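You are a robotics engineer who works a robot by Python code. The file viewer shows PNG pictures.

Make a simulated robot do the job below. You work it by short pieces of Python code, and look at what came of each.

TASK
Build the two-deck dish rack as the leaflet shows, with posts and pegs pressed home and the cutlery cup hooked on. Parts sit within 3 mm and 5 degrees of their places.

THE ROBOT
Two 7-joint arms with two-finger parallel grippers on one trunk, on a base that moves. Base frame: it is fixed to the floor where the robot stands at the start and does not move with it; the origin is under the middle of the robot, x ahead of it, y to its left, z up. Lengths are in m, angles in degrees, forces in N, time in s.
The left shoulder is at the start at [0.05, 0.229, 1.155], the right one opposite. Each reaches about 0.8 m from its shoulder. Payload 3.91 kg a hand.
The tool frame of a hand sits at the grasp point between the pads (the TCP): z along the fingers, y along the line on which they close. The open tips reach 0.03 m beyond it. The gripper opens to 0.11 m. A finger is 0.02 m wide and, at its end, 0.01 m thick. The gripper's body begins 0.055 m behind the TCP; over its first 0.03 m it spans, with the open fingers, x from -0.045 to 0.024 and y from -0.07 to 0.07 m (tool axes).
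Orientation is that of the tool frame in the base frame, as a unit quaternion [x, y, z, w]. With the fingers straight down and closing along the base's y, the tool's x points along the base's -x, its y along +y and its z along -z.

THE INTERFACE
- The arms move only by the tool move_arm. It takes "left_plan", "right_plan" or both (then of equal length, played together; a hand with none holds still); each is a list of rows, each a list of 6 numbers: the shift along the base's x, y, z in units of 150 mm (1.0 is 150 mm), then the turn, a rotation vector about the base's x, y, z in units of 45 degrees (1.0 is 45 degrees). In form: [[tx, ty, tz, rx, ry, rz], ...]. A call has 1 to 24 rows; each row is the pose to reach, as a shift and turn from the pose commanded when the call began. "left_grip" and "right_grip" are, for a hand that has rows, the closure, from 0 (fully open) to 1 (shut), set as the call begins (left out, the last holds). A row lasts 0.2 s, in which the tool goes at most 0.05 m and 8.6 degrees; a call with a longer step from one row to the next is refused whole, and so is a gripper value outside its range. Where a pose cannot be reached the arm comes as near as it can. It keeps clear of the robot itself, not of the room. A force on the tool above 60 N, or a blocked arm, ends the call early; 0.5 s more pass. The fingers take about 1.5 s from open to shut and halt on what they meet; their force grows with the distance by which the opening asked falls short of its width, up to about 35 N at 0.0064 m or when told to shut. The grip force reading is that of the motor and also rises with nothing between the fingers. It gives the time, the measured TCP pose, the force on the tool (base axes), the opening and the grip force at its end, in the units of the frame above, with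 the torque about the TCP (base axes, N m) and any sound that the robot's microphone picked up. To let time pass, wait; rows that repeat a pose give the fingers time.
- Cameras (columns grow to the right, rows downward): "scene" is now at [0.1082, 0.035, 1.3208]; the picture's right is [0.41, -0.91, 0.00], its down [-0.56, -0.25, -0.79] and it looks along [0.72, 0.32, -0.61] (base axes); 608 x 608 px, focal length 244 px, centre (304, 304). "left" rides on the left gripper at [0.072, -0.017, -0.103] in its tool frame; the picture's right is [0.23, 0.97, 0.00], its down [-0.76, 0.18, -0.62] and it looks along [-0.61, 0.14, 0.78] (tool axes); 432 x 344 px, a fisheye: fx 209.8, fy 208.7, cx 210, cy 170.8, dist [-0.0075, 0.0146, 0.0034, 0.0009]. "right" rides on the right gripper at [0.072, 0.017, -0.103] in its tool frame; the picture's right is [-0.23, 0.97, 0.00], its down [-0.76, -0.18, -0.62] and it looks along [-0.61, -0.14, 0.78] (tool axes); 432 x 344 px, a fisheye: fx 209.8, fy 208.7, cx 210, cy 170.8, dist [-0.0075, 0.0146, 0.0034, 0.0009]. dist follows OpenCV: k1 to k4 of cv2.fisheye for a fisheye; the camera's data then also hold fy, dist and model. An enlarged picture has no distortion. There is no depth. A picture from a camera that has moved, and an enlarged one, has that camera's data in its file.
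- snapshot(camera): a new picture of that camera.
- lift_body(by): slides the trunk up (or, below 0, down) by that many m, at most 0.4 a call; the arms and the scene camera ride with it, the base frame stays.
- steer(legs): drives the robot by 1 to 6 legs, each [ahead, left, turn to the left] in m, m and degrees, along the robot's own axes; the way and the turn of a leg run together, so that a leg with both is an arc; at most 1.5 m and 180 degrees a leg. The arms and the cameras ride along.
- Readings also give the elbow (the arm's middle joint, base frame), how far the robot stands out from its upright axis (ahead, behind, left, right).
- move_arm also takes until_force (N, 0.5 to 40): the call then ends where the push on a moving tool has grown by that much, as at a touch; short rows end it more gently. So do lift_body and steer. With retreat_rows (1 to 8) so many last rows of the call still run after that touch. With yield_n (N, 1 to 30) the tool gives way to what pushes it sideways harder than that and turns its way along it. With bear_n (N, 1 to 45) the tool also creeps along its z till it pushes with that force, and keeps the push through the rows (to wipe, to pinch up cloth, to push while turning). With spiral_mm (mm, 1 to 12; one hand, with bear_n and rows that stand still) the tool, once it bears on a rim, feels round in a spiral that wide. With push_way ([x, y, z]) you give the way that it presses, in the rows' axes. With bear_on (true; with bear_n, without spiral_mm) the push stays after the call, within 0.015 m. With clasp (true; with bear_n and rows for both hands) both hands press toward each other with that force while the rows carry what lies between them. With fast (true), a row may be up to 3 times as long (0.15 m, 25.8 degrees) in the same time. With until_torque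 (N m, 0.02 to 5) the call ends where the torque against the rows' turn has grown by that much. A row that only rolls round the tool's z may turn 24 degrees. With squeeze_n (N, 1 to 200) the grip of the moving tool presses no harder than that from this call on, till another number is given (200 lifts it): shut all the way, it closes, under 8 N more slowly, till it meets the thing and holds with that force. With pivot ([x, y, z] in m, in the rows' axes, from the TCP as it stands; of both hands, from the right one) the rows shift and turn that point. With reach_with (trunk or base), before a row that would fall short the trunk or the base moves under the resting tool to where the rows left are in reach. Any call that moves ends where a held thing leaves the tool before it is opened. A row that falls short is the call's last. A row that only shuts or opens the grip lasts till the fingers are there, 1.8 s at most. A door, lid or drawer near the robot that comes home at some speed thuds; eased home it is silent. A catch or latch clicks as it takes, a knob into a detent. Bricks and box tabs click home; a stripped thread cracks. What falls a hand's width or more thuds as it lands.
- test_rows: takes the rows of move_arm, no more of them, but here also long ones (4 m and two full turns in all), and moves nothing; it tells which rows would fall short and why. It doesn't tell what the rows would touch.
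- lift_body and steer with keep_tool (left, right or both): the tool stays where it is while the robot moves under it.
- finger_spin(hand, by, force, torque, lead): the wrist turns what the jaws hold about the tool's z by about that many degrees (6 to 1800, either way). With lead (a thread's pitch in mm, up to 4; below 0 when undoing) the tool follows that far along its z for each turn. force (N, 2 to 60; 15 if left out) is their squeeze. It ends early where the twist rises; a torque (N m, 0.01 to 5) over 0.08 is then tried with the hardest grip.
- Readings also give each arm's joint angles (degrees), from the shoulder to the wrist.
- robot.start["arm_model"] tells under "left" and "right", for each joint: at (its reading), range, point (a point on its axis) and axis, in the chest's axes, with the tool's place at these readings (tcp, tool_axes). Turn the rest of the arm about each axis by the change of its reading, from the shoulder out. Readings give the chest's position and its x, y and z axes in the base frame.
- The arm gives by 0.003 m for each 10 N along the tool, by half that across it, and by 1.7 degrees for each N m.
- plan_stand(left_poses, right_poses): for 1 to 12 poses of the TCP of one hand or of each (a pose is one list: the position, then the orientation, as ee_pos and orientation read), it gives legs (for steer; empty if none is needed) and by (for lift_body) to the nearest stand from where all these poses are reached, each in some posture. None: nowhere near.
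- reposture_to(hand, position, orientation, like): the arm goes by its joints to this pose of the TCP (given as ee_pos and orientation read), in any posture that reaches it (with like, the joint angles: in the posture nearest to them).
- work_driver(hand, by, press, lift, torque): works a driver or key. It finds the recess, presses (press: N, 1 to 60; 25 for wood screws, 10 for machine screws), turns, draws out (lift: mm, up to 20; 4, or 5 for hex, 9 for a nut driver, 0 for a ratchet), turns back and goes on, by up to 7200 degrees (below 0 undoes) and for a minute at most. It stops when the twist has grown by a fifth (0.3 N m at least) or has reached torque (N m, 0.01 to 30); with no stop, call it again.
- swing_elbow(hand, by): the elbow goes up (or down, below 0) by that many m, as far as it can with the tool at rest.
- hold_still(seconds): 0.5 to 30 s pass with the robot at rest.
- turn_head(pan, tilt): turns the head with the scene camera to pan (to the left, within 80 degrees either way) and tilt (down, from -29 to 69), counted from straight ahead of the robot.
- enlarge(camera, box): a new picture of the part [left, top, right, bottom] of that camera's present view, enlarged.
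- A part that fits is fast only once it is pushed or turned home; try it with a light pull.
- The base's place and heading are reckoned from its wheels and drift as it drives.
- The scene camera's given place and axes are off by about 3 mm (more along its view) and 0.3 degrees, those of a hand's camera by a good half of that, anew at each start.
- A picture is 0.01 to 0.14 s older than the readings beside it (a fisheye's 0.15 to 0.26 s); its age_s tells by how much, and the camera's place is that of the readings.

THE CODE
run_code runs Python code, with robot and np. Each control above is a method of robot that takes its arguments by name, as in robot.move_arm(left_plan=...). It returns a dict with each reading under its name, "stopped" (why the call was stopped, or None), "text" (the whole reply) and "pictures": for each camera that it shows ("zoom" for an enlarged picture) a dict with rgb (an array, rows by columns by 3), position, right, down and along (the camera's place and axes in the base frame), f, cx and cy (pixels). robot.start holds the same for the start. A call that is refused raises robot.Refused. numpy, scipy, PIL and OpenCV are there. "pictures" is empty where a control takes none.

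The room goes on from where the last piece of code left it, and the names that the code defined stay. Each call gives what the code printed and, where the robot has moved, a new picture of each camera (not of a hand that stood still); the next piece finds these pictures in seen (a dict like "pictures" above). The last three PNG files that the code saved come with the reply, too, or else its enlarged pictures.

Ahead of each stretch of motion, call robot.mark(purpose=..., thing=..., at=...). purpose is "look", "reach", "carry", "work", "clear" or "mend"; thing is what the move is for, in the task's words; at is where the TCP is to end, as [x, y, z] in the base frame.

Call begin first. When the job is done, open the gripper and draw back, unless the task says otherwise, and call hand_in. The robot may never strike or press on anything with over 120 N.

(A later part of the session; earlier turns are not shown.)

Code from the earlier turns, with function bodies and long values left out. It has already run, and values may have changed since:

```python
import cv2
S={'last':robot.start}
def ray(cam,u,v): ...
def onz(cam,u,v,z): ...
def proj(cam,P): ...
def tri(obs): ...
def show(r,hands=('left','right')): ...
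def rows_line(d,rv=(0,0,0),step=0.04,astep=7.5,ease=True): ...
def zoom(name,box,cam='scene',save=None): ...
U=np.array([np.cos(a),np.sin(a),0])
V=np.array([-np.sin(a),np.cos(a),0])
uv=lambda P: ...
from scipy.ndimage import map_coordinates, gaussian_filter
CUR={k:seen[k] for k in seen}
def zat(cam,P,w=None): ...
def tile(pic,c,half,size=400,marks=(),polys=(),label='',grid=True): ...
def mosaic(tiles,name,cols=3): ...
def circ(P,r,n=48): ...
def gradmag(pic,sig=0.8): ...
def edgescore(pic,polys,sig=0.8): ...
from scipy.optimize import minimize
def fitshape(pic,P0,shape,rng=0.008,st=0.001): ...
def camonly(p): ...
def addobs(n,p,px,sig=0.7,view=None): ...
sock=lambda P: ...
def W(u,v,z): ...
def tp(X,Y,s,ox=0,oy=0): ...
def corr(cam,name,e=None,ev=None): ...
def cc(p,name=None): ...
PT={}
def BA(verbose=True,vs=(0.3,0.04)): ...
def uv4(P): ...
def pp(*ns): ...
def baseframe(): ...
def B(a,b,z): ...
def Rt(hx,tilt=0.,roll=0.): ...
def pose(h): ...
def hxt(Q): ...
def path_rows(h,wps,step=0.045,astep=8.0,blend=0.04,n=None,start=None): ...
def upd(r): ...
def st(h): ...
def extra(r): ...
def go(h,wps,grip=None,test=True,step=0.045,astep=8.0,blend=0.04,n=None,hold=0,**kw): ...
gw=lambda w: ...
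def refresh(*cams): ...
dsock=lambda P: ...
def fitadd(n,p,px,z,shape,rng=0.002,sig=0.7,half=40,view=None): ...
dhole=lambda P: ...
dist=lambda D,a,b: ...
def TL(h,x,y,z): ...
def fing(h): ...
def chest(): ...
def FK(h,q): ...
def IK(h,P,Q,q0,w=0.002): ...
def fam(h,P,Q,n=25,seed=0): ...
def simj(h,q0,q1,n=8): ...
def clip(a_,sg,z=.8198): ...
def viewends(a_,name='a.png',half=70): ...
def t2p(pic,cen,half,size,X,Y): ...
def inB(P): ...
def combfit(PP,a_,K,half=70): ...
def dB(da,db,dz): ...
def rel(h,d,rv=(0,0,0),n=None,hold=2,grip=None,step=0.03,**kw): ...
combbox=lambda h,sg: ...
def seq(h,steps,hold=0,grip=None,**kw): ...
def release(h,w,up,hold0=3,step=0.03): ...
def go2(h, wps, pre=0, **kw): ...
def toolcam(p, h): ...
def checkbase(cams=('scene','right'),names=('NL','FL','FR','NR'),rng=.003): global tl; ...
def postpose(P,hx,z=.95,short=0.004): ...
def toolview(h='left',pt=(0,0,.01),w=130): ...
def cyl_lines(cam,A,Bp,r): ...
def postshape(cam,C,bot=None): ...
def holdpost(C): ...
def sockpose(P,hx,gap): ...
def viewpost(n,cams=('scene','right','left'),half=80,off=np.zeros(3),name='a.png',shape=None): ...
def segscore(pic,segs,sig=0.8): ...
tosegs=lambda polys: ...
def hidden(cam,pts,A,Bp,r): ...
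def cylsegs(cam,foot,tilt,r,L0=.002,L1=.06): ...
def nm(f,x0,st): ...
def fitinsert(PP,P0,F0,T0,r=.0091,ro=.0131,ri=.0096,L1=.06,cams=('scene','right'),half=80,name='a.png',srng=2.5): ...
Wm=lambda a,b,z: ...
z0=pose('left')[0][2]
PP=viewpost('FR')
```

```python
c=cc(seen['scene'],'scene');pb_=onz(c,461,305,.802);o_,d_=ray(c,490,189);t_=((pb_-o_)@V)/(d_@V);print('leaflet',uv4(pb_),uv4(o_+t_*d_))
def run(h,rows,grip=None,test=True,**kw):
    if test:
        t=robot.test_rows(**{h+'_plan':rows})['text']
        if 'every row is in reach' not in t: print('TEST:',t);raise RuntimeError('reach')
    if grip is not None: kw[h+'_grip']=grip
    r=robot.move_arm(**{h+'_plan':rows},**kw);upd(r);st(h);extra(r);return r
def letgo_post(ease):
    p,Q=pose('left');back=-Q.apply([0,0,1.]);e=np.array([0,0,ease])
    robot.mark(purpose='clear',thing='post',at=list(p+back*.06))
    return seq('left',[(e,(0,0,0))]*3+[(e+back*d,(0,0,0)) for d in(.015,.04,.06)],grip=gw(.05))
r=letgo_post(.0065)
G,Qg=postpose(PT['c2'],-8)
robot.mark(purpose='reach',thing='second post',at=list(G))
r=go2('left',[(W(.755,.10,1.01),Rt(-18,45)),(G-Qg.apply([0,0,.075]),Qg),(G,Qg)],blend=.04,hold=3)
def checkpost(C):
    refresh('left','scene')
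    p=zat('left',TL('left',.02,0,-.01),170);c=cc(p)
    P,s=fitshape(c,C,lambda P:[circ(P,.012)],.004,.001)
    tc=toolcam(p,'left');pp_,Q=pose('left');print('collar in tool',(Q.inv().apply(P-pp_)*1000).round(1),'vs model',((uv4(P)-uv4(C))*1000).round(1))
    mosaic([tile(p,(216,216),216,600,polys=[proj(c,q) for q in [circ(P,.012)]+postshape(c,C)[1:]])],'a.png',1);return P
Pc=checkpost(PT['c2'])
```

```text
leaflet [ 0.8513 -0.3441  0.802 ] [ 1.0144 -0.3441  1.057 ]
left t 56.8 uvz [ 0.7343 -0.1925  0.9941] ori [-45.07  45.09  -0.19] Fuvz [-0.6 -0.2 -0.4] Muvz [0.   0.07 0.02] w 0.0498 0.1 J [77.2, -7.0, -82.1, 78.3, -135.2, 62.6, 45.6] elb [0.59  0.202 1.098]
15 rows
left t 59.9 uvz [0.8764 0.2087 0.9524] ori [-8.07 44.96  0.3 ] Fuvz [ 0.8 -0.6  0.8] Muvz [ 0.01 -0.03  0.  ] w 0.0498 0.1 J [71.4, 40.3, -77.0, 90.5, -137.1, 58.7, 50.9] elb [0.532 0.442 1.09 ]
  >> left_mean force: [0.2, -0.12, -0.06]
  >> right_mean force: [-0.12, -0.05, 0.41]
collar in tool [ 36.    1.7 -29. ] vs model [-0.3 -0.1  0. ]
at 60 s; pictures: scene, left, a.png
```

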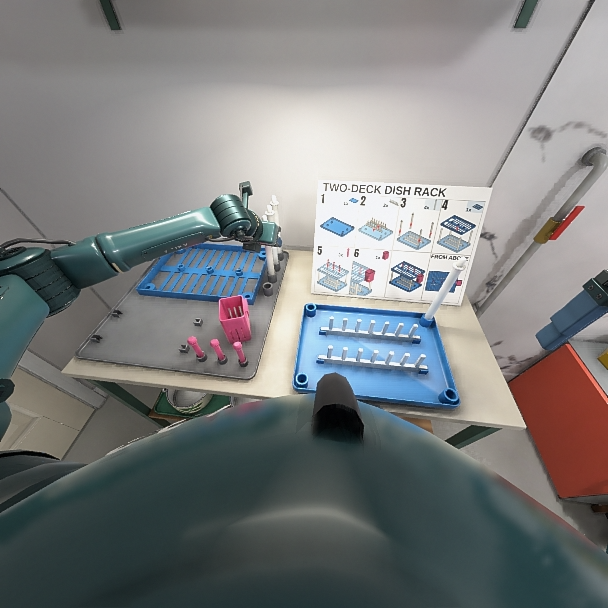

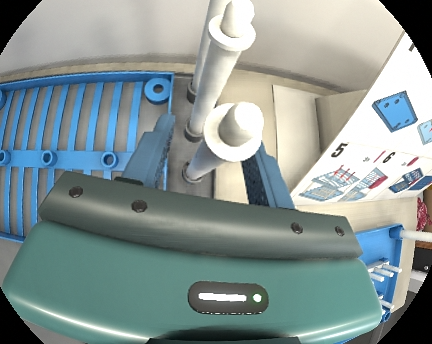

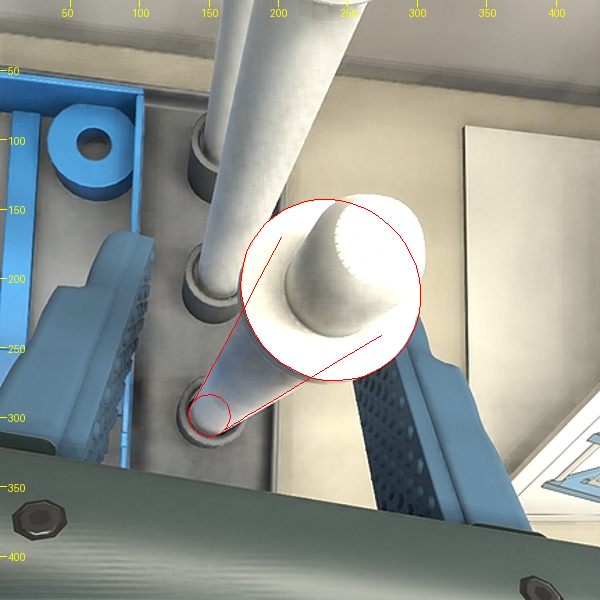

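```python
refresh('right');tcR=toolcam(CUR['right'],'right')
mask=np.zeros((344,432),np.uint8)
for poly in [[(73,214),(365,172),(378,222),(412,300),(400,344),(40,344),(40,300)],[(85,213),(105,170),(128,143),(143,155),(130,212)],[(286,112),(300,110),(325,131),(357,174),(312,183),(288,140)]]: cv2.fillPoly(mask,[np.array(poly)],1)
yy,xx=np.mgrid[:344,:432];mask[np.hypot(xx-210,yy-171)>232]=1;mask[0]=mask[-1]=1;mask[:,0]=mask[:,-1]=1
DT=cv2.distanceTransform(1-mask,cv2.DIST_L2,5)
pts=[PT[n] for n in('NL','FL','NR')]+[PT[n]+[0,0,.18] for n in('NL','FL','NR','FR')]+[B(0,b,1.02) for b in(-.095,0,.095,-.17)]
pts=np.array(pts)
def margin(T,Q):
    uvp=proj(tcR,Q.inv().apply(pts-T));ok=(uvp[:,0]>0)&(uvp[:,0]<431)&(uvp[:,1]>0)&(uvp[:,1]<343)
    return np.where(ok,DT[np.clip(uvp[:,1].astype(int),0,343),np.clip(uvp[:,0].astype(int),0,431)],-5),uvp
pR,QR=pose('right');cand=[]
for u_ in(.42,.47,.52):
  for v_ in(-.42,-.47):
    for z_ in(1.10,1.15,1.2):
      for hx in range(140,261,10):
        for ti in range(-45,11,10):
          for ro in range(-50,51,10):
            T=W(u_,v_,z_);Q=Rt(hx,ti,ro);m=margin(T,Q)[0].min()
            if m>9: cand.append((np.degrees((Q*QR.inv()).magnitude()),m,u_,v_,z_,hx,ti,ro))
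cand.sort(key=lambda c:c[0]-.7*min(c[1],20));print(len(cand))
for c in cand[:12]:
    qq,e=IK('right',W(*c[2:5]),Rt(*c[5:]),S['last']['right_joint angles'],w=.01);print(np.round(c,2),qq.round(0),round(e,1),uv(FK('right',qq)[2][3]))
```

```text
590
[ 31.18  15.79   0.52  -0.42   1.2  170.    -5.   -30.  ] [ 104.   96.  -63.   99.  -53.  115. -151.] 0.0 [ 0.262 -0.505  1.167]
[ 33.49  18.59   0.52  -0.42   1.2  180.   -15.   -30.  ] [ 106.   99.  -65.  100.  -53.  111. -165.] 0.0 [ 0.25  -0.504  1.162]
[ 33.49  16.79   0.52  -0.47   1.2  180.   -15.   -30.  ] [ 103.   98.  -63.   91.  -56.  115. -172.] 5.7 [ 0.252 -0.504  1.165]
[ 29.8    9.39   0.52  -0.42   1.2  190.   -25.   -10.  ] [ 120.  100.  -71.  111.  -66.  110. -172.] 0.0 [ 0.246 -0.503  1.15 ]
[ 33.47  14.     0.47  -0.42   1.2  170.   -15.   -30.  ] [ 113.  108.  -65.  108.  -52.  112. -155.] 0.0 [ 0.206 -0.495  1.14 ]
[ 31.99  11.39   0.47  -0.42   1.2  180.   -25.   -20.  ] [ 116.  109.  -64.  113.  -57.  110. -166.] 0.0 [ 0.2   -0.492  1.133]
[ 31.99  11.     0.47  -0.47   1.2  180.   -25.   -20.  ] [ 121.  108.  -69.  105.  -62.  115. -172.] 7.2 [ 0.208 -0.494  1.128]
[ 31.99   9.59   0.52  -0.42   1.15 180.   -25.   -20.  ] [ 109.  109.  -73.  115.  -63.   97. -172.] 0.0 [ 0.199 -0.492  1.139]
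[ 38.96  19.     0.47  -0.47   1.2  180.   -25.   -30.  ] [ 125.  108.  -75.  100.  -56.  115. -172.] 11.0 [ 0.213 -0.494  1.12 ]
[ 35.05  12.6    0.52  -0.42   1.2  190.   -25.   -20.  ] [ 152.  100. -101.  106.  -62.  114. -172.] 0.0 [ 0.267 -0.503  1.129]
[ 35.05  12.59   0.52  -0.47   1.2  190.   -25.   -20.  ] [ 146.  101.  -95.  100.  -65.  115. -172.] 26.7 [ 0.26  -0.503  1.13 ]
[ 33.47  10.     0.47  -0.47   1.2  170.   -15.   -30.  ] [ 105.  108.  -61.   98.  -55.  115. -166.] 0.0 [ 0.203 -0.494  1.152]
at 60 s; pictures: none, as the robot has not moved
```

```python
TR,QRn=W(.49,-.42,1.18),Rt(171,-14,-30);m,uvp=margin(TR,QRn);print(m.round(),uv(TR+QRn.apply(tcR['position'])))
rr=path_rows('right',[(TR,QRn)],step=.035);print(len(rr),robot.test_rows(right_plan=rr)['text'])
p,Q=pose('left')
r=seq('left',[(Q.apply([0,.0013,0]),(0,0,0))]*4,grip=1.0)
holdpost(PT['c2'])
p,Q=pose('left');H,Qh=sockpose(PT['NR'],-62,.009)
lr=path_rows('left',[(p+[0,0,.045],None),(W(.82,.19,1.04),Rt(-12,45)),(W(.68,.02,1.045),Rt(-38,45)),(H+[0,0,.055],Qh),(H,Qh)],blend=.04);lr+=[lr[-1]]*3
rr+=[rr[-1]]*(len(lr)-len(rr));t=robot.test_rows(left_plan=lr,right_plan=rr)['text'];print(len(lr),t)
assert 'every row is in reach' in t and m.min()>5
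robot.mark(purpose='carry',thing='second post',at=list(H-[0,0,.034]))
r=robot.move_arm(left_plan=lr,right_plan=rr);upd(r);st('left');st('right');extra(r)
PP=viewpost('NR',name='c.png')
```

```text
[14. 42. 45. 29. 38. 52. 21. 13. 30. 52. 25.] [ 0.391 -0.443  1.258]
6 every row is in reach
left t 60.8 uvz [0.876  0.2058 0.9521] ori [-7.92 44.86  0.23] Fuvz [0.9 0.  0.5] Muvz [0.01 0.01 0.01] w 0.0168 35.6 J [71.4, 40.0, -77.0, 90.4, -137.2, 58.8, 51.1] elb [0.536 0.446 1.088]
  >> left_mean force: [-0.12, -0.12, -0.04]
  >> right_mean force: [-0.01, 0.11, -0.38]
post in tool [array([ 36.3,   0. , -29.1]), array([-99.1,   0. , 107. ])] [-7.92 44.86  0.23]
19 every row is in reach
left t 64.7 uvz [ 0.5657 -0.2237  0.9858] ori [-61.97  44.92   0.15] Fuvz [0.2 0.  0.1] Muvz [0.03 0.01 0.02] w 0.0168 34.2 J [75.3, -10.2, -87.9, 99.3, -137.9, 67.1, 52.5] elb [0.583 0.184 1.092]
right t 64.7 uvz [ 0.4887 -0.4218  1.1794] ori [178.76 -18.27  29.26] Fuvz [-0.4 -0.5  0. ] Muvz [-0.02 -0.05  0.03] w 0.1102 0.2 J [101.7, 109.1, -63.5, 108.7, -52.1, 105.4, -160.8] elb [ 0.196 -0.492  1.156]
  >> left_mean force: [-0.08, 0.03, -0.47]
  >> right_mean force: [0.27, 0.15, 0.12]
foot by readings [ 0.5 -0.4  8.6]
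at 65 s; pictures: scene, right, left, c.png
```

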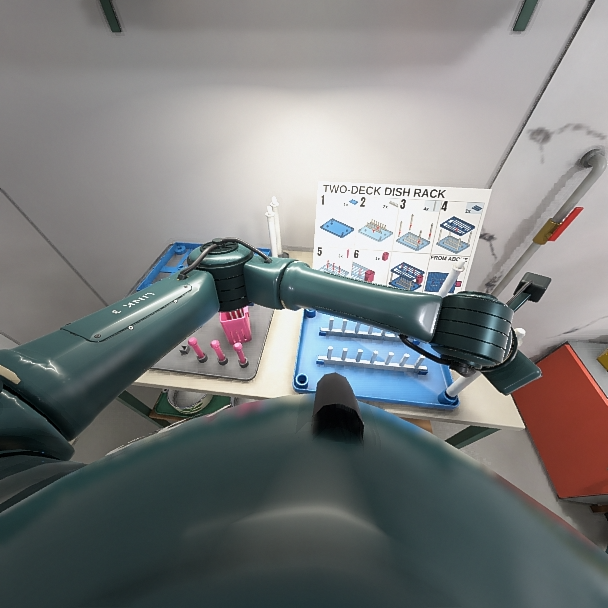

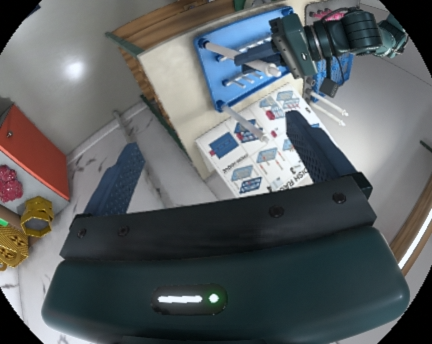

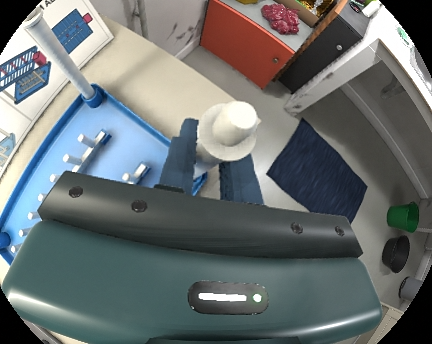

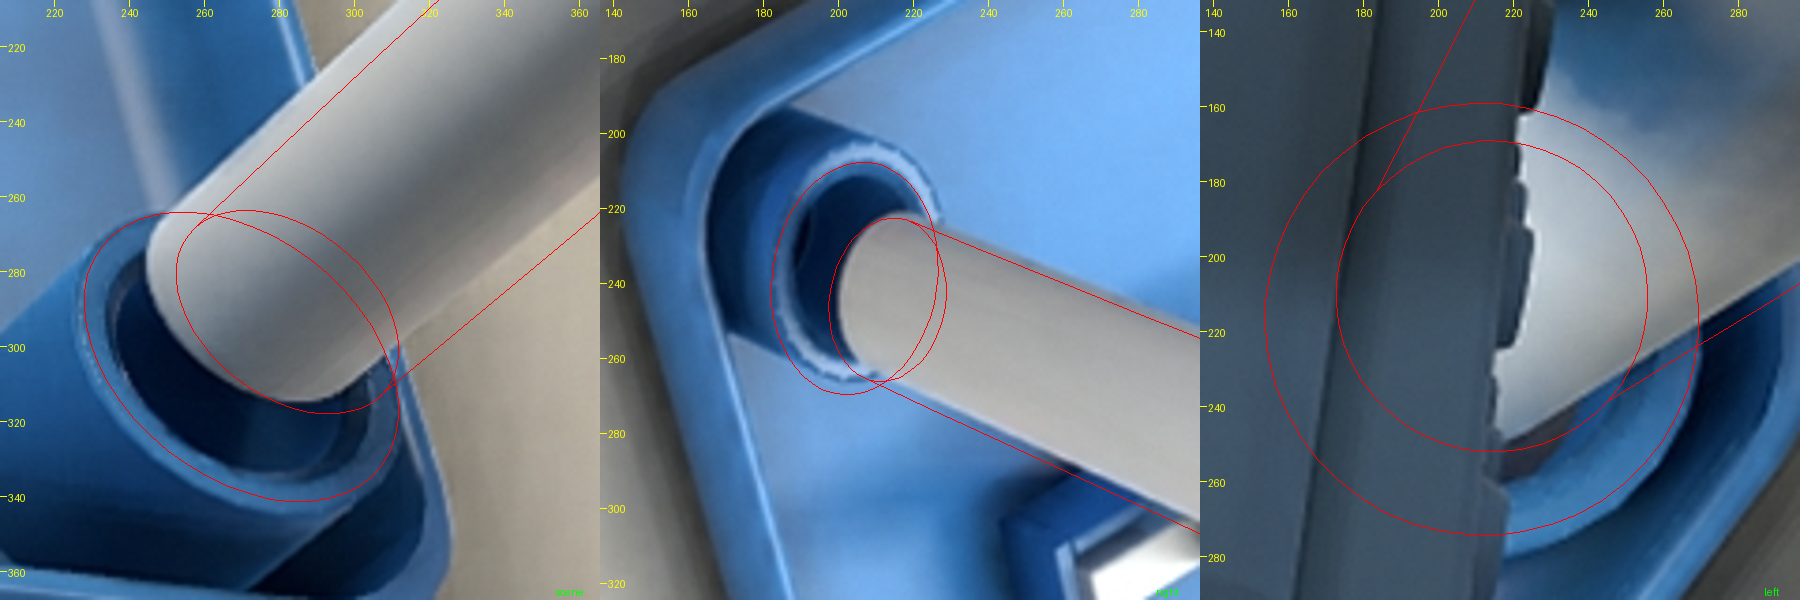

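```python
def fitinsert(PP,P0,F0,T0,r=.0091,ro=.0132,ri=.0096,L1=.06,cams=('scene','right'),half=80,name='a.png',srng=4,mk=.004):
    cs={k:cc(PP[k]) for k in cams};tilt0=((T0-F0)/(T0-F0)[2])[:2]
    base=tosegs([circ(P0,ro),circ(P0,ri)]);vis={};sh={}
    for k,c in cs.items():
        vis[k]=~hidden(c,base.mean(1),F0+[0,0,.006],T0,r+mk)
        fs=lambda y,sig:-segscore(c,base[vis[k]]+np.r_[y,0]/1000,sig).mean()
        y=min([np.array([a,b]) for a in np.arange(-srng,srng+.1,.5) for b in np.arange(-srng,srng+.1,.5)],key=lambda y:fs(y,1.0));o2=nm(lambda y:fs(y,.8),y,[.3,.3])
        sh[k]=np.r_[o2.x,0]/1000;c['position']=c['position']-sh[k];print(k,'socket seen off by',(uv4(sh[k])*1000).round(1),'score',round(-o2.fun,1))
    def fp(x,sig): return -np.mean([segscore(c,cylsegs(c,F0+x[:3]/1000,tilt0+np.radians(x[3:5]),r,L1=L1),sig).mean() for c in cs.values()])+.02*(x[3]**2+x[4]**2)
    g=[np.array([a,b,z,0,0.]) for a in np.arange(-5,5.1,1) for b in np.arange(-5,5.1,1) for z in(-3,0,3)]
    x=min(g,key=lambda x:fp(x,1.8));x=nm(lambda x:fp(x,1.5),x,[.6,.6,1,.4,.4]).x;o=nm(lambda x:fp(x,.8),x,[.3,.3,.5,.2,.2]);x=o.x
    F=F0+x[:3]/1000;tilt=tilt0+np.radians(x[3:5]);tl=[]
    for k,c in cs.items():
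        pl=[proj(c,s) for s in cylsegs(c,F,tilt,r,L1=L1)]+[proj(c,s) for s in base[vis[k]]]
        tl.append(tile(PP[k],proj(c,P0+[0,0,.012]),half,600,polys=pl,label=k))
    mosaic(tl,name,len(tl))
    d=(uv4(F)-uv4(P0))*1000;tu=np.degrees(uv4(np.r_[tilt,0]))[:2]
    print('foot-socket uvz mm',d.round(1),'tilt uv deg',tu.round(2),'by readings',np.degrees(uv4(np.r_[tilt0,0]))[:2].round(2),'score',round(-o.fun,1))
    return d,tu,sh
d,tu,sh=fitinsert(PP,PT['NR'],TL('left',*S['hp'][1]),TL('left',*S['hp'][0]))
```

```text
scene socket seen off by [-1.  1.  0.] score 4.6
right socket seen off by [-1.8  0.1  0. ] score 4.9
foot-socket uvz mm [2.2 1.  8.7] tilt uv deg [-0.15  0.02] by readings [0.1  0.11] score 6.9
at 65 s; pictures: a.png
```

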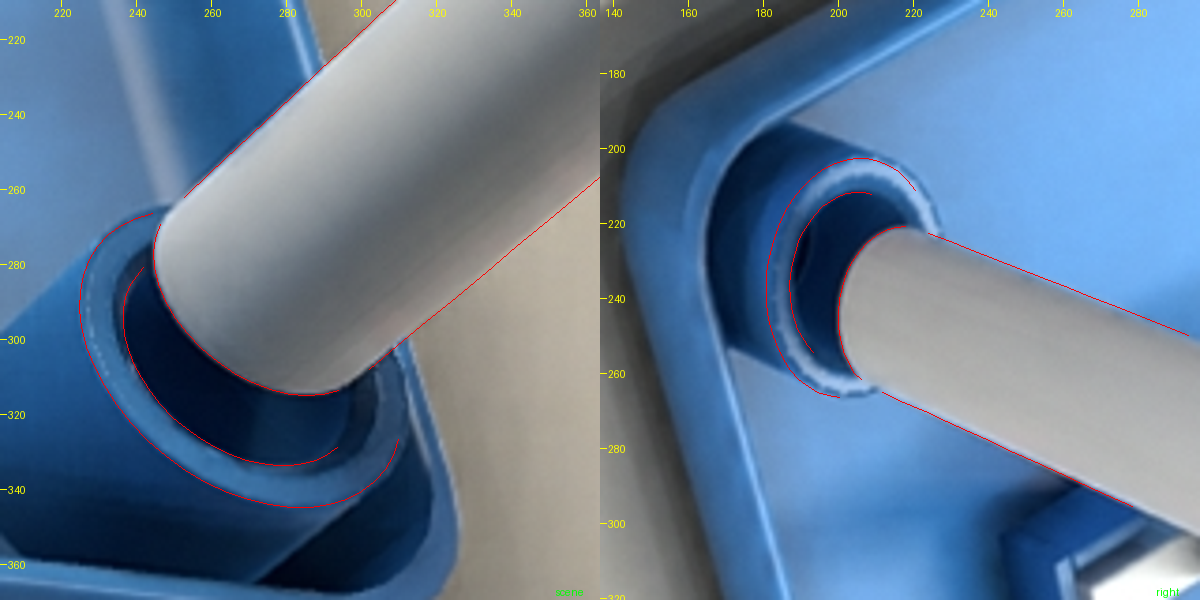

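```python
def pushpost(d,F=12,depth=26):
    z0=pose('left')[0][2];S['zrim']=z0-d[2]/1000;tot=d[2]+depth
    zs=[1.5,4,7,10,14]+list(np.arange(18,tot-3,4))+list(tot+np.array([-2,1,4,7,10]))
    r=seq('left',[(Wm(-d[0],-d[1],-z),(0,0,0)) for z in zs],until_force=F)
    print('depth',round((S['zrim']-pose('left')[0][2])*1000,1));return r
robot.mark(purpose='work',thing='second post',at=list(pose('left')[0]-[0,0,.034]))
r=pushpost(d)
```

```text
left t 68.1 uvz [ 0.5641 -0.2246  0.9516] ori [-61.97  44.92   0.15] Fuvz [-1.   0.   0.6] Muvz [-0.03  0.04  0.  ] w 0.0168 35.3 J [71.6, -9.8, -91.3, 98.2, -142.2, 64.4, 53.4] elb [0.577 0.183 1.072]
  >> heard: snap
  >> stopped in row 14 (left hand): the force on the tool changed by as much as was asked; the commanded pose now lies on the row's line, as far along as the tool got
depth 25.5
at 68 s; pictures: scene, left
```

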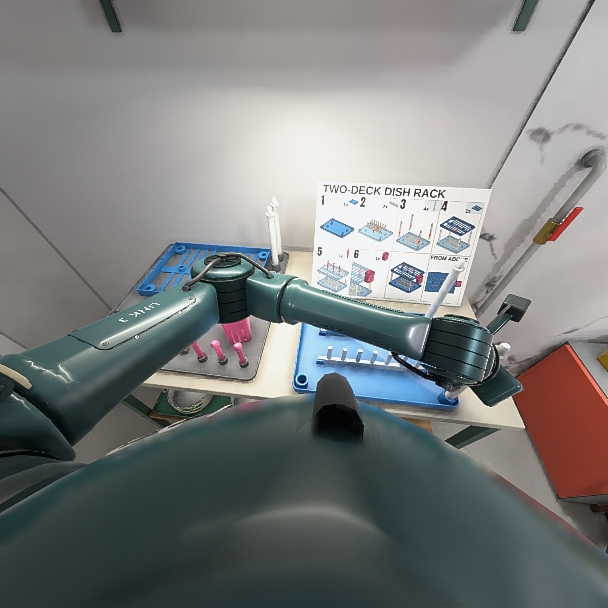

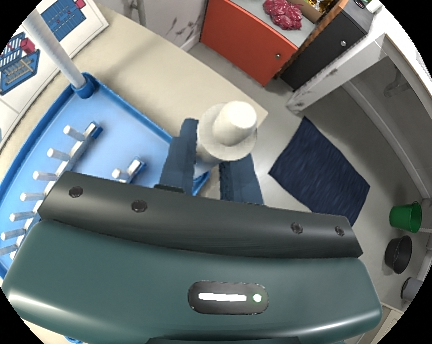

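```python
r=letgo_post(0.0)
G,Qg=postpose(PT['c3']-V*.0005,-6)
robot.mark(purpose='reach',thing='third post',at=list(G))
r=go2('left',[(W(.62,-.04,1.01),Rt(-42,45)),(W(.78,.18,1.01),Rt(-12,45)),(G-Qg.apply([0,0,.075]),Qg),(G,Qg)],blend=.05,hold=3)
Pc=checkpost(PT['c3'])
```

```text
left t 70.1 uvz [ 0.5443 -0.1859  0.9948] ori [-62.01  44.96   0.24] Fuvz [-0.3  0.   0.4] Muvz [ 0.01  0.02 -0.03] w 0.0497 0.0 J [74.8, -5.0, -87.2, 110.5, -139.2, 72.0, 56.2] elb [0.59  0.21  1.085]
18 rows
left t 73.9 uvz [0.9345 0.2058 0.9529] ori [-6.14 44.74 -0.17] Fuvz [-0.8  0.9  0. ] Muvz [ 0.02  0.03 -0.01] w 0.0497 0.0 J [74.2, 31.2, -77.7, 72.6, -133.9, 54.5, 44.6] elb [0.56  0.4   1.091]
  >> left_mean force: [-0.1, 0.1, -0.01]
  >> right_mean force: [-0.34, -0.07, 0.1]
collar in tool [ 33.4   0.4 -31. ] vs model [ 0.2 -1.4  0. ]
at 74 s; pictures: scene, left, a.png
```

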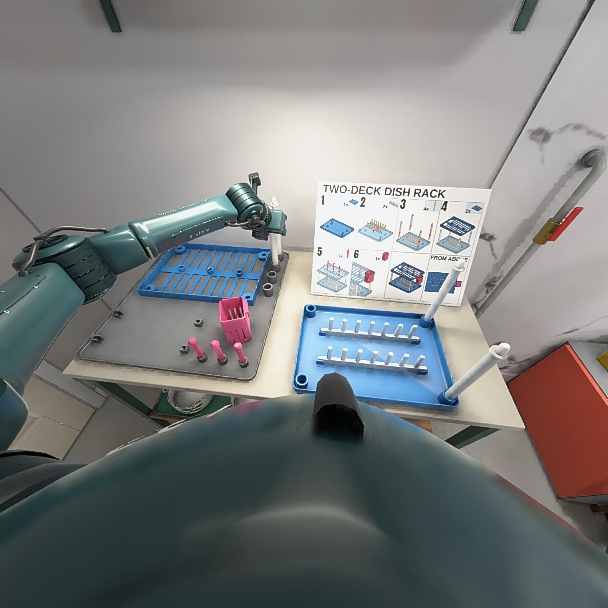

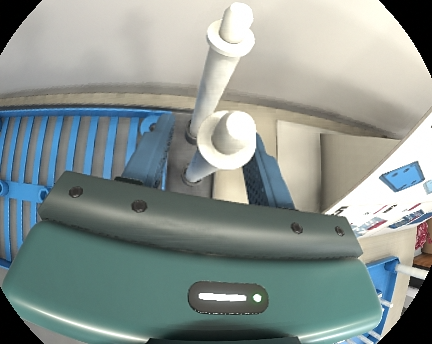

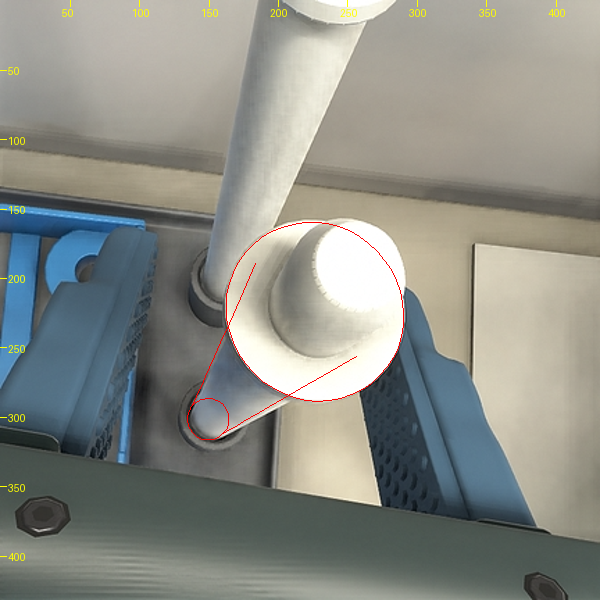

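```python
def resock(n):
    p=zat('scene',PT[n]);c=cc(p);P,s=fitshape(c,PT[n],sock,.004,.001);print(n,'moved',((uv4(P)-uv4(PT[n]))*1000).round(1),round(s,1));assert s>4;PT[n]=P
resock('FL');resock('NL')
r=seq('left',[((0,0,0),(0,0,0))],grip=1.0)
holdpost(PT['c3'])
p,Q=pose('left');H,Qh=sockpose(PT['FL'],-30,.009)
robot.mark(purpose='carry',thing='third post',at=list(H-[0,0,.034]))
r=go2('left',[(p+[0,0,.05],None),(W(.81,.19,1.015),Rt(-14,44.8)),(H+[0,0,.028],Qh),(H,Qh)],blend=.025,hold=3,step=.04)
PP=viewpost('FL',name='c.png')
d,tu,sh=fitinsert(PP,PT['FL'],TL('left',*S['hp'][1]),TL('left',*S['hp'][0]))
```

```text
FL moved [-0.7  0.9  0. ] 6.3
NL moved [-0.6  1.3  0. ] 7.0
left t 74.9 uvz [0.9345 0.2059 0.9528] ori [-6.14 44.74 -0.17] Fuvz [-0.1  0.  -0.3] Muvz [ 0.01 -0.03  0.  ] w 0.0169 34.9 J [74.2, 31.2, -77.7, 72.5, -133.9, 54.4, 44.6] elb [0.56  0.4   1.091]
  >> left_mean force: [-0.03, 0.09, -0.08]
  >> right_mean force: [0.1, 0.2, 0.0]
post in tool [array([ 33.2,   0. , -31.3]), array([-101.9,    0. ,  105.1])] [-6.14 44.74 -0.17]
12 rows
left t 77.4 uvz [0.7601 0.0769 0.9853] ori [-30.02  44.88  -0.08] Fuvz [ 0.5 -0.3  0.4] Muvz [0.03 0.01 0.01] w 0.0169 35.2 J [73.2, 36.5, -79.0, 112.4, -135.7, 64.8, 50.9] elb [0.55  0.426 1.094]
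  >> left_mean force: [-0.21, -0.35, -0.59]
  >> right_mean force: [0.24, -0.03, -0.21]
foot by readings [-0.9  0.9  7.4]
scene socket seen off by [4.7 0.8 0. ] score 5.8
right socket seen off by [-0.8 -0.8  0. ] score 6.2
foot-socket uvz mm [-1.1 -0.3  0.6] tilt uv deg [-1.45  0.29] by readings [-0.16  0.  ] score 6.5
at 77 s; pictures: scene, left, c.png, a.png
```

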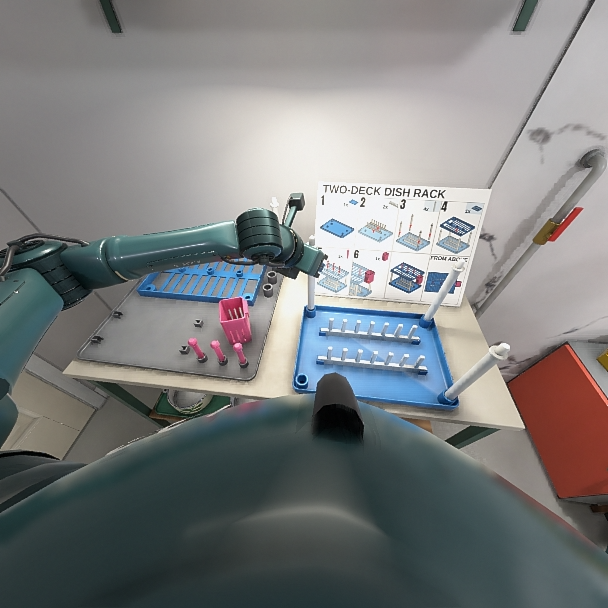

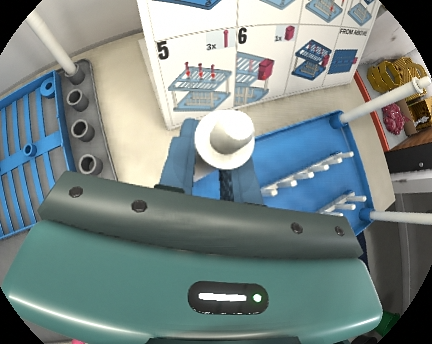

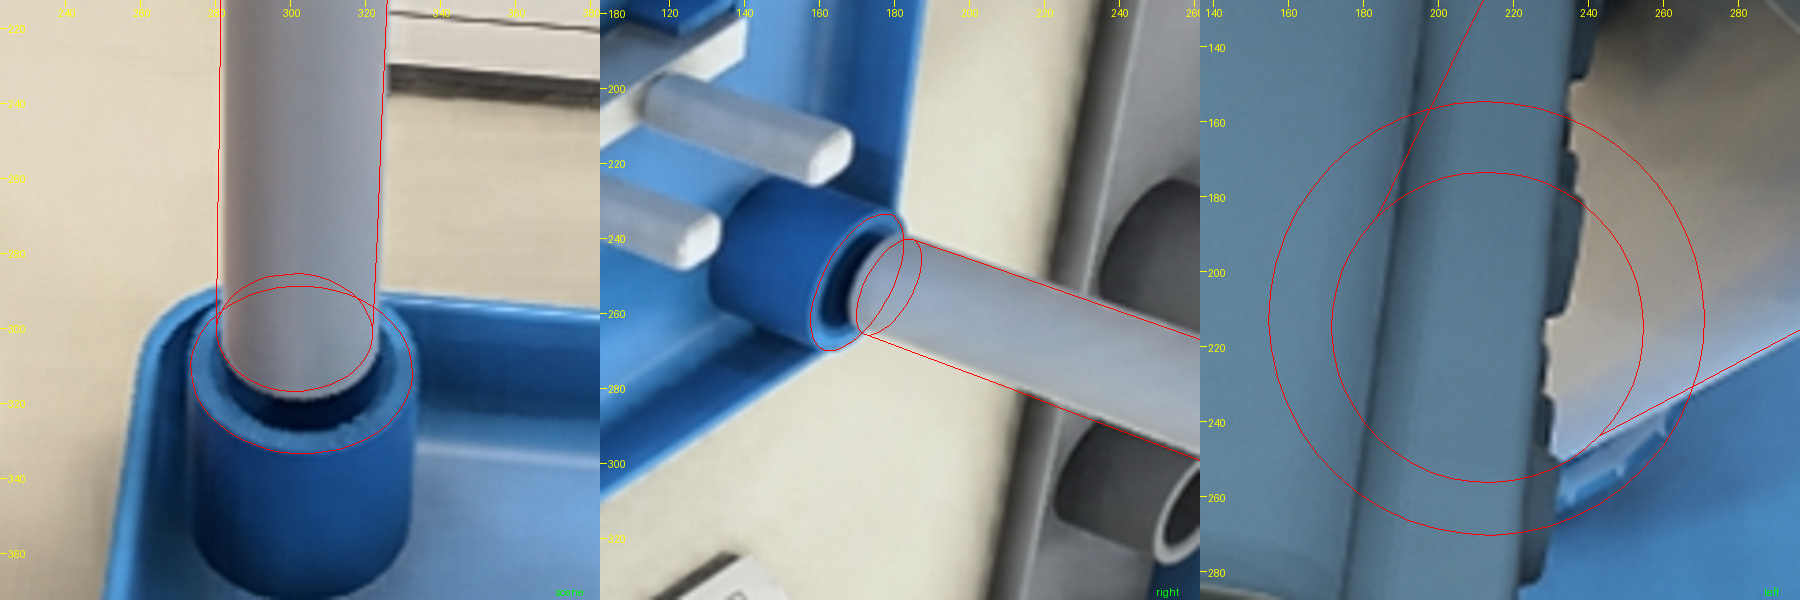

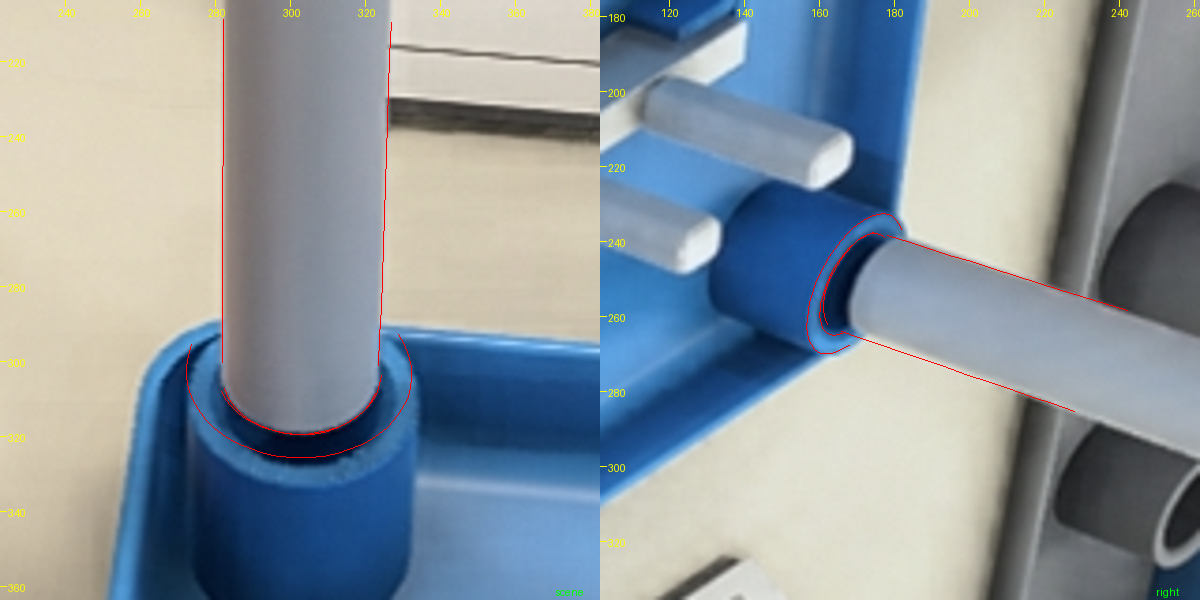

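```python
d,tu,sh=fitinsert(PP,PT['FL'],TL('left',*S['hp'][1]),TL('left',*S['hp'][0]),srng=1.5,mk=.002)
```

```text
scene socket seen off by [ 0.1 -0.2  0. ] score 5.4
right socket seen off by [-0.9 -0.8  0. ] score 6.1
foot-socket uvz mm [-1.6  0.2  6.7] tilt uv deg [-0.29  0.34] by readings [-0.16  0.  ] score 7.0
at 77 s; pictures: a.png
```

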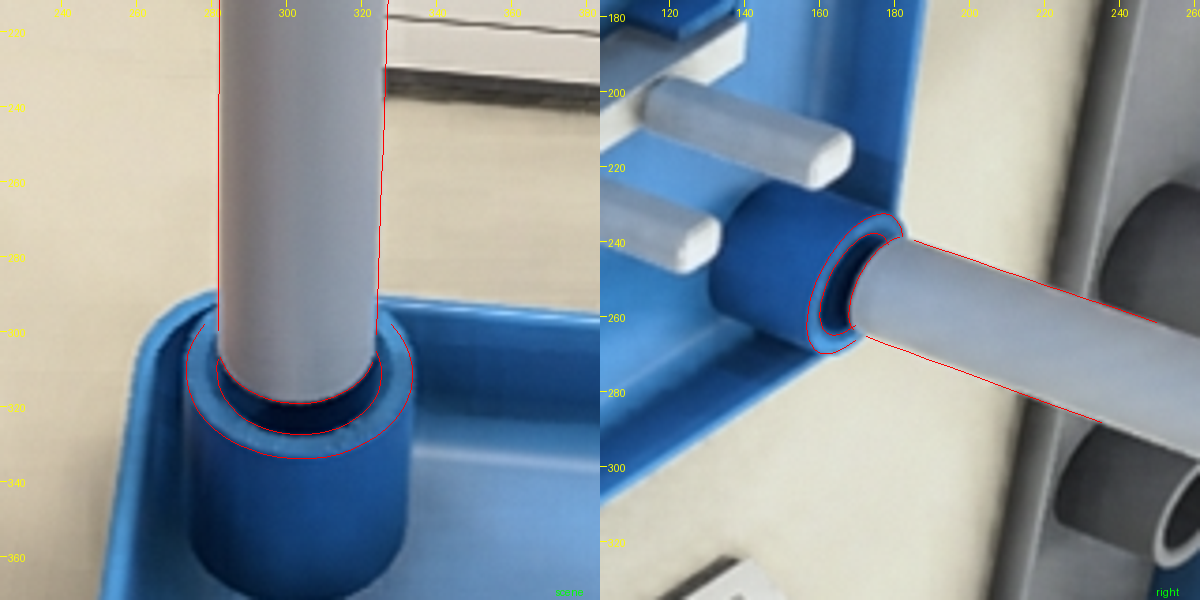

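```python
robot.mark(purpose='work',thing='third post',at=list(pose('left')[0]-[0,0,.033]))
r=pushpost(d)
```

```text
left t 80.7 uvz [0.7637 0.0744 0.9524] ori [-30.09  45.01  -0.24] Fuvz [ 1.2  0.2 -0.2] Muvz [ 0.01 -0.06 -0.03] w 0.0169 35.3 J [70.5, 36.2, -81.5, 110.6, -139.8, 61.5, 51.9] elb [0.543 0.424 1.081]
  >> heard: snap
  >> stopped in row 13 (left hand): the force on the tool changed by as much as was asked; the commanded pose now lies on the row's line, as far along as the tool got
depth 26.2
at 81 s; pictures: scene, left
```

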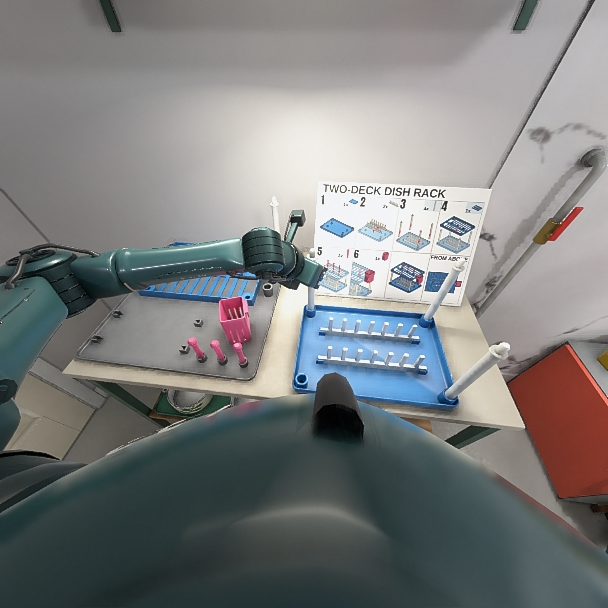

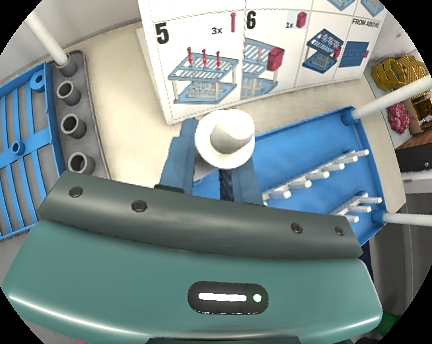

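```python
r=letgo_post(0.0)
G,Qg=postpose(PT['c4']-V*.001,-6,short=.005)
robot.mark(purpose='reach',thing='fourth post',at=list(G))
r=go2('left',[(W(.715,.205,1.01),Rt(-20,45)),(G-Qg.apply([0,0,.075]),Qg),(G,Qg)],blend=.04,hold=3)
Pc=checkpost(PT['c4'])
```

```text
left t 82.8 uvz [0.7229 0.0983 0.9937] ori [-30.09  45.01  -0.24] Fuvz [-0.2 -0.2  0.2] Muvz [ 0.01  0.02 -0.01] w 0.0494 0.0 J [72.9, 42.5, -78.4, 122.1, -135.9, 67.6, 53.8] elb [0.53  0.455 1.098]
13 rows
left t 85.4 uvz [0.988  0.2049 0.9533] ori [-5.58 44.72  0.3 ] Fuvz [-0.1  0.3 -0.9] Muvz [ 0.03  0.01 -0.03] w 0.0494 0.0 J [76.0, 20.6, -75.2, 50.5, -128.0, 48.9, 32.2] elb [0.584 0.348 1.099]
  >> left_mean force: [0.24, 0.03, -0.25]
  >> right_mean force: [-0.01, 0.06, 0.0]
collar in tool [ 34.5   0.8 -29.3] vs model [ 1.1 -1.8  0. ]
at 85 s; pictures: scene, left, a.png
```

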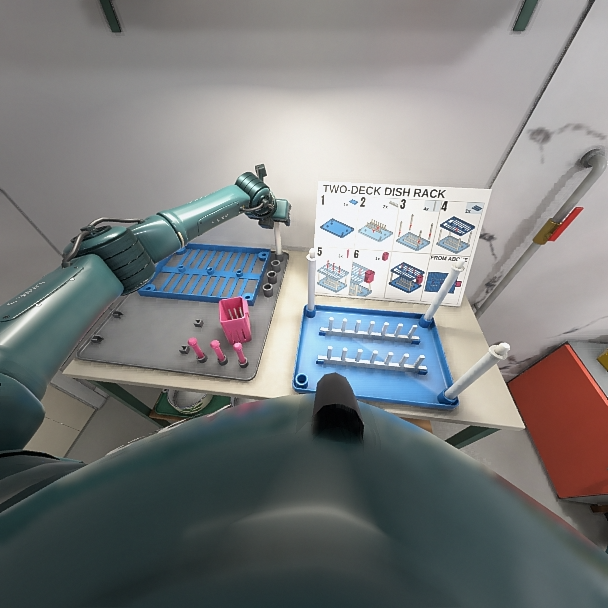

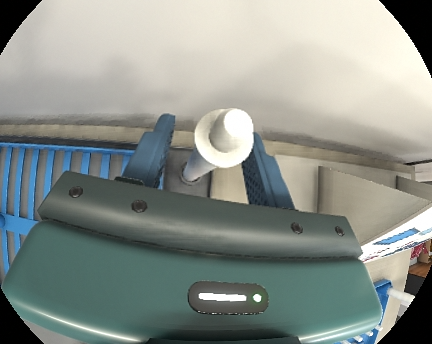

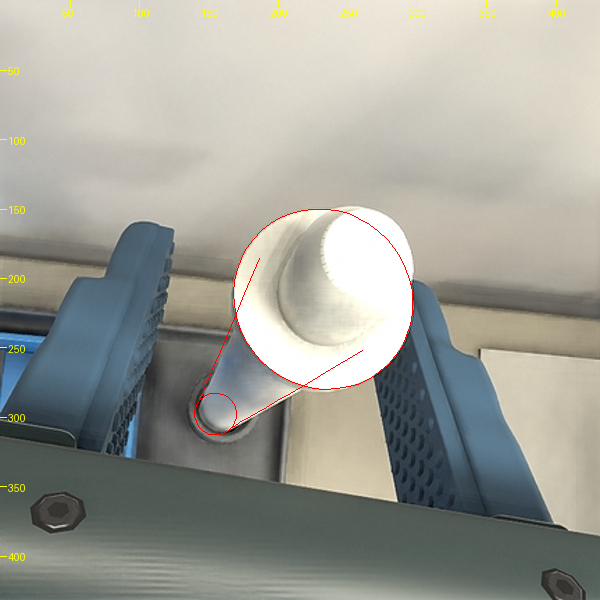

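```python
resock('NL')
r=seq('left',[((0,0,0),(0,0,0))],grip=1.0)
holdpost(PT['c4']+U*.001)
p,Q=pose('left');H,Qh=sockpose(PT['NL'],-78,.009)
robot.mark(purpose='carry',thing='fourth post',at=list(H-[0,0,.034]))
r=go2('left',[(p+[0,0,.05],None),(W(.83,.20,1.07),Rt(-12,44.8)),(W(.64,.135,1.07),Rt(-55,44.8)),(H+[0,0,.05],Qh),(H,Qh)],blend=.03,hold=3)
PP=viewpost('NL',name='c.png')
d,tu,sh=fitinsert(PP,PT['NL'],TL('left',*S['hp'][1]),TL('left',*S['hp'][0]),srng=1.5,mk=.002)
```

```text
NL moved [0.4 0.3 0. ] 7.0
left t 86.4 uvz [0.9879 0.2051 0.9537] ori [-5.59 44.94  0.33] Fuvz [-0.4 -0.7  0.3] Muvz [-0.02 -0.03 -0.03] w 0.0167 35.3 J [76.0, 20.7, -75.2, 50.8, -128.2, 48.9, 32.5] elb [0.586 0.349 1.101]
  >> left_mean force: [0.16, 0.07, -0.18]
  >> right_mean force: [0.21, -0.06, 0.08]
post in tool [array([ 34.2,   0. , -29. ]), array([-101.4,    0. ,  106.9])] [-5.59 44.94  0.33]
19 rows
left t 90.3 uvz [0.5651 0.0752 0.9887] ori [-78.13  44.73  -0.25] Fuvz [-0.4 -0.2 -0.6] Muvz [ 0.03 -0.02 -0.01] w 0.0167 34.5 J [68.1, 54.3, -76.5, 138.8, -106.7, 51.9, 6.7] elb [0.484 0.5   1.096]
  >> left_mean force: [0.13, -0.41, -0.64]
  >> right_mean force: [0.33, 0.36, 0.27]
foot by readings [ 3.  -1.3  9.9]
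scene socket seen off by [0.1 0.2 0. ] score 5.7
right socket seen off by [-0.6 -0.6  0. ] score 5.9
foot-socket uvz mm [3.1 0.5 8.6] tilt uv deg [-0.85 -0.13] by readings [-0.2  -0.25] score 6.4
at 90 s; pictures: scene, left, c.png, a.png
```

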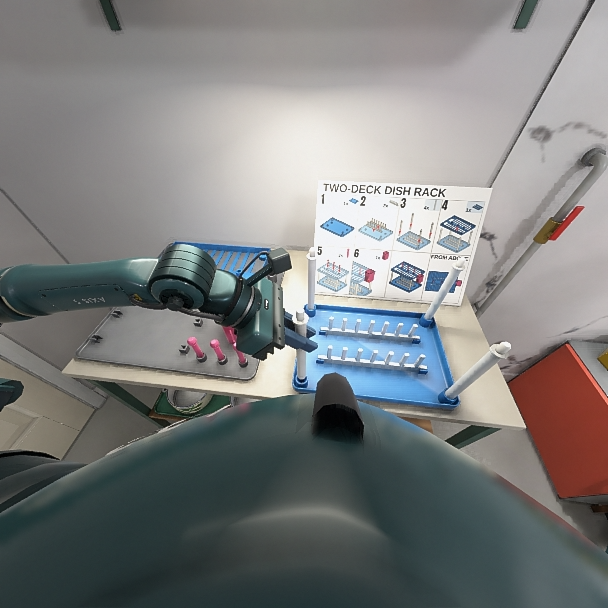

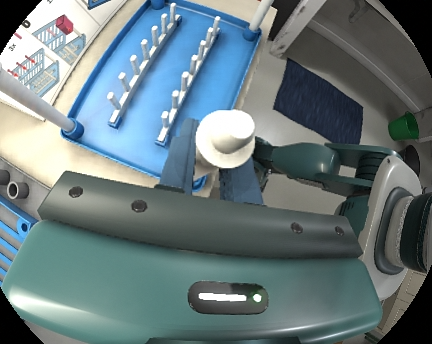

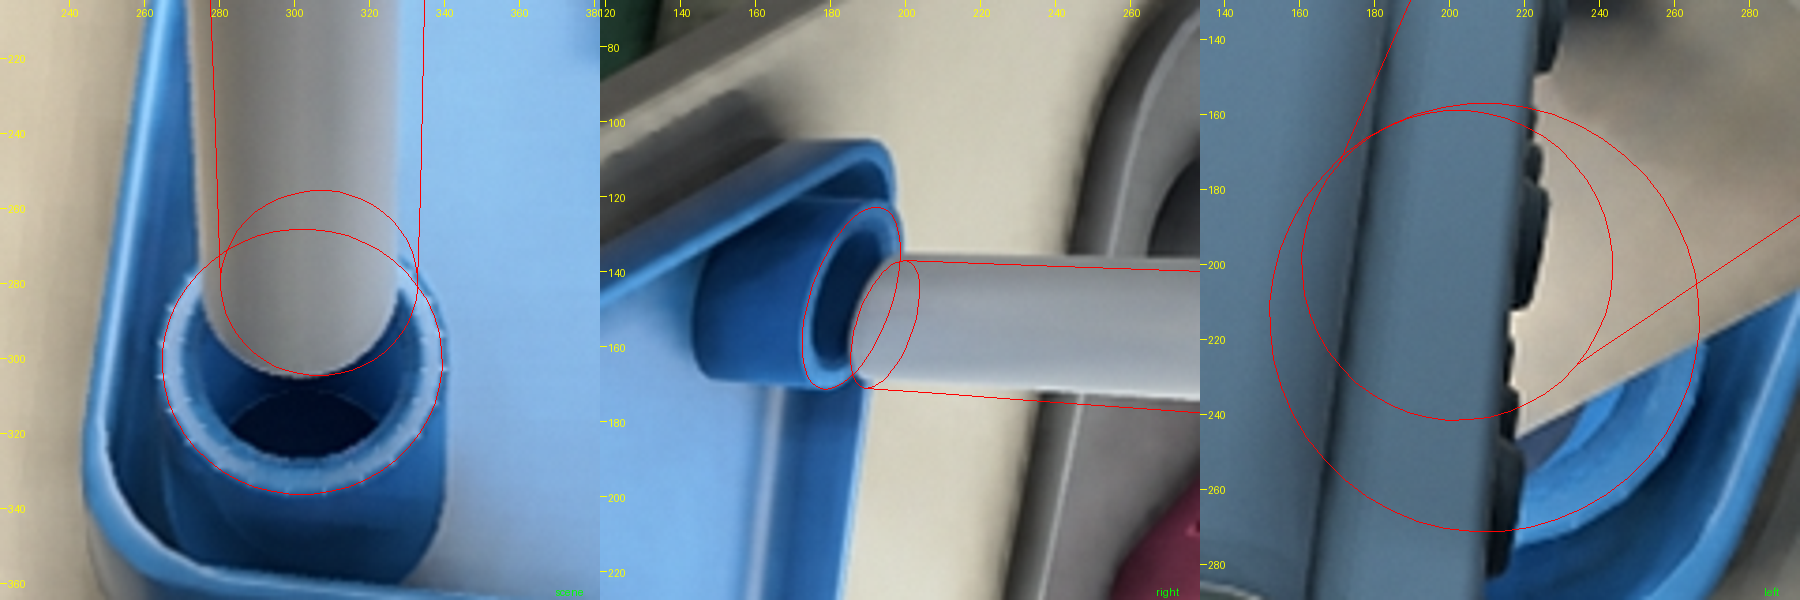

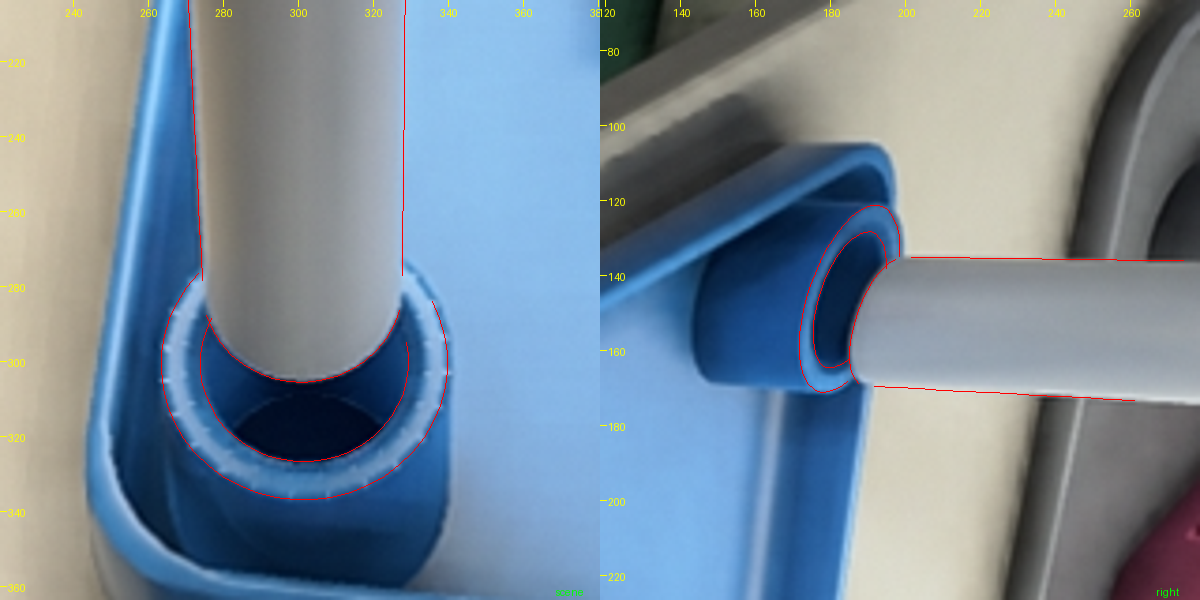

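```python
def pushpost(d,tu=(0,0),F=12,depth=26,arm=147):
    z0=pose('left')[0][2];S['zrim']=z0-d[2]/1000;tot=d[2]+depth
    rv=-V*tu[0]+U*tu[1];du=-d[0]-arm*np.radians(tu[0]);dv=-d[1]-arm*np.radians(tu[1])
    zs=[1.5,4,7,10,14]+list(np.arange(18,tot-3,4))+list(tot+np.array([-2,1,4,7,10]))
    r=seq('left',[(Wm(du,dv,-z),rv) for z in zs],until_force=F)
    print('depth',round((S['zrim']-pose('left')[0][2])*1000,1));return r
robot.mark(purpose='work',thing='fourth post',at=list(pose('left')[0]-[0,0,.035]))
r=pushpost(d,(-.6,-.15))
```

```text
left t 93.6 uvz [0.5625 0.0749 0.954 ] ori [-78.15  44.95   0.34] Fuvz [0.7 0.6 0.4] Muvz [ 0.01 -0.13 -0.01] w 0.0168 35.2 J [62.4, 54.6, -78.9, 137.2, -112.2, 48.5, 4.6] elb [0.474 0.5   1.078]
  >> heard: snap
  >> stopped in row 14 (left hand): the force on the tool changed by as much as was asked; the commanded pose now lies on the row's line, as far along as the tool got
depth 26.1
at 94 s; pictures: scene, left
```

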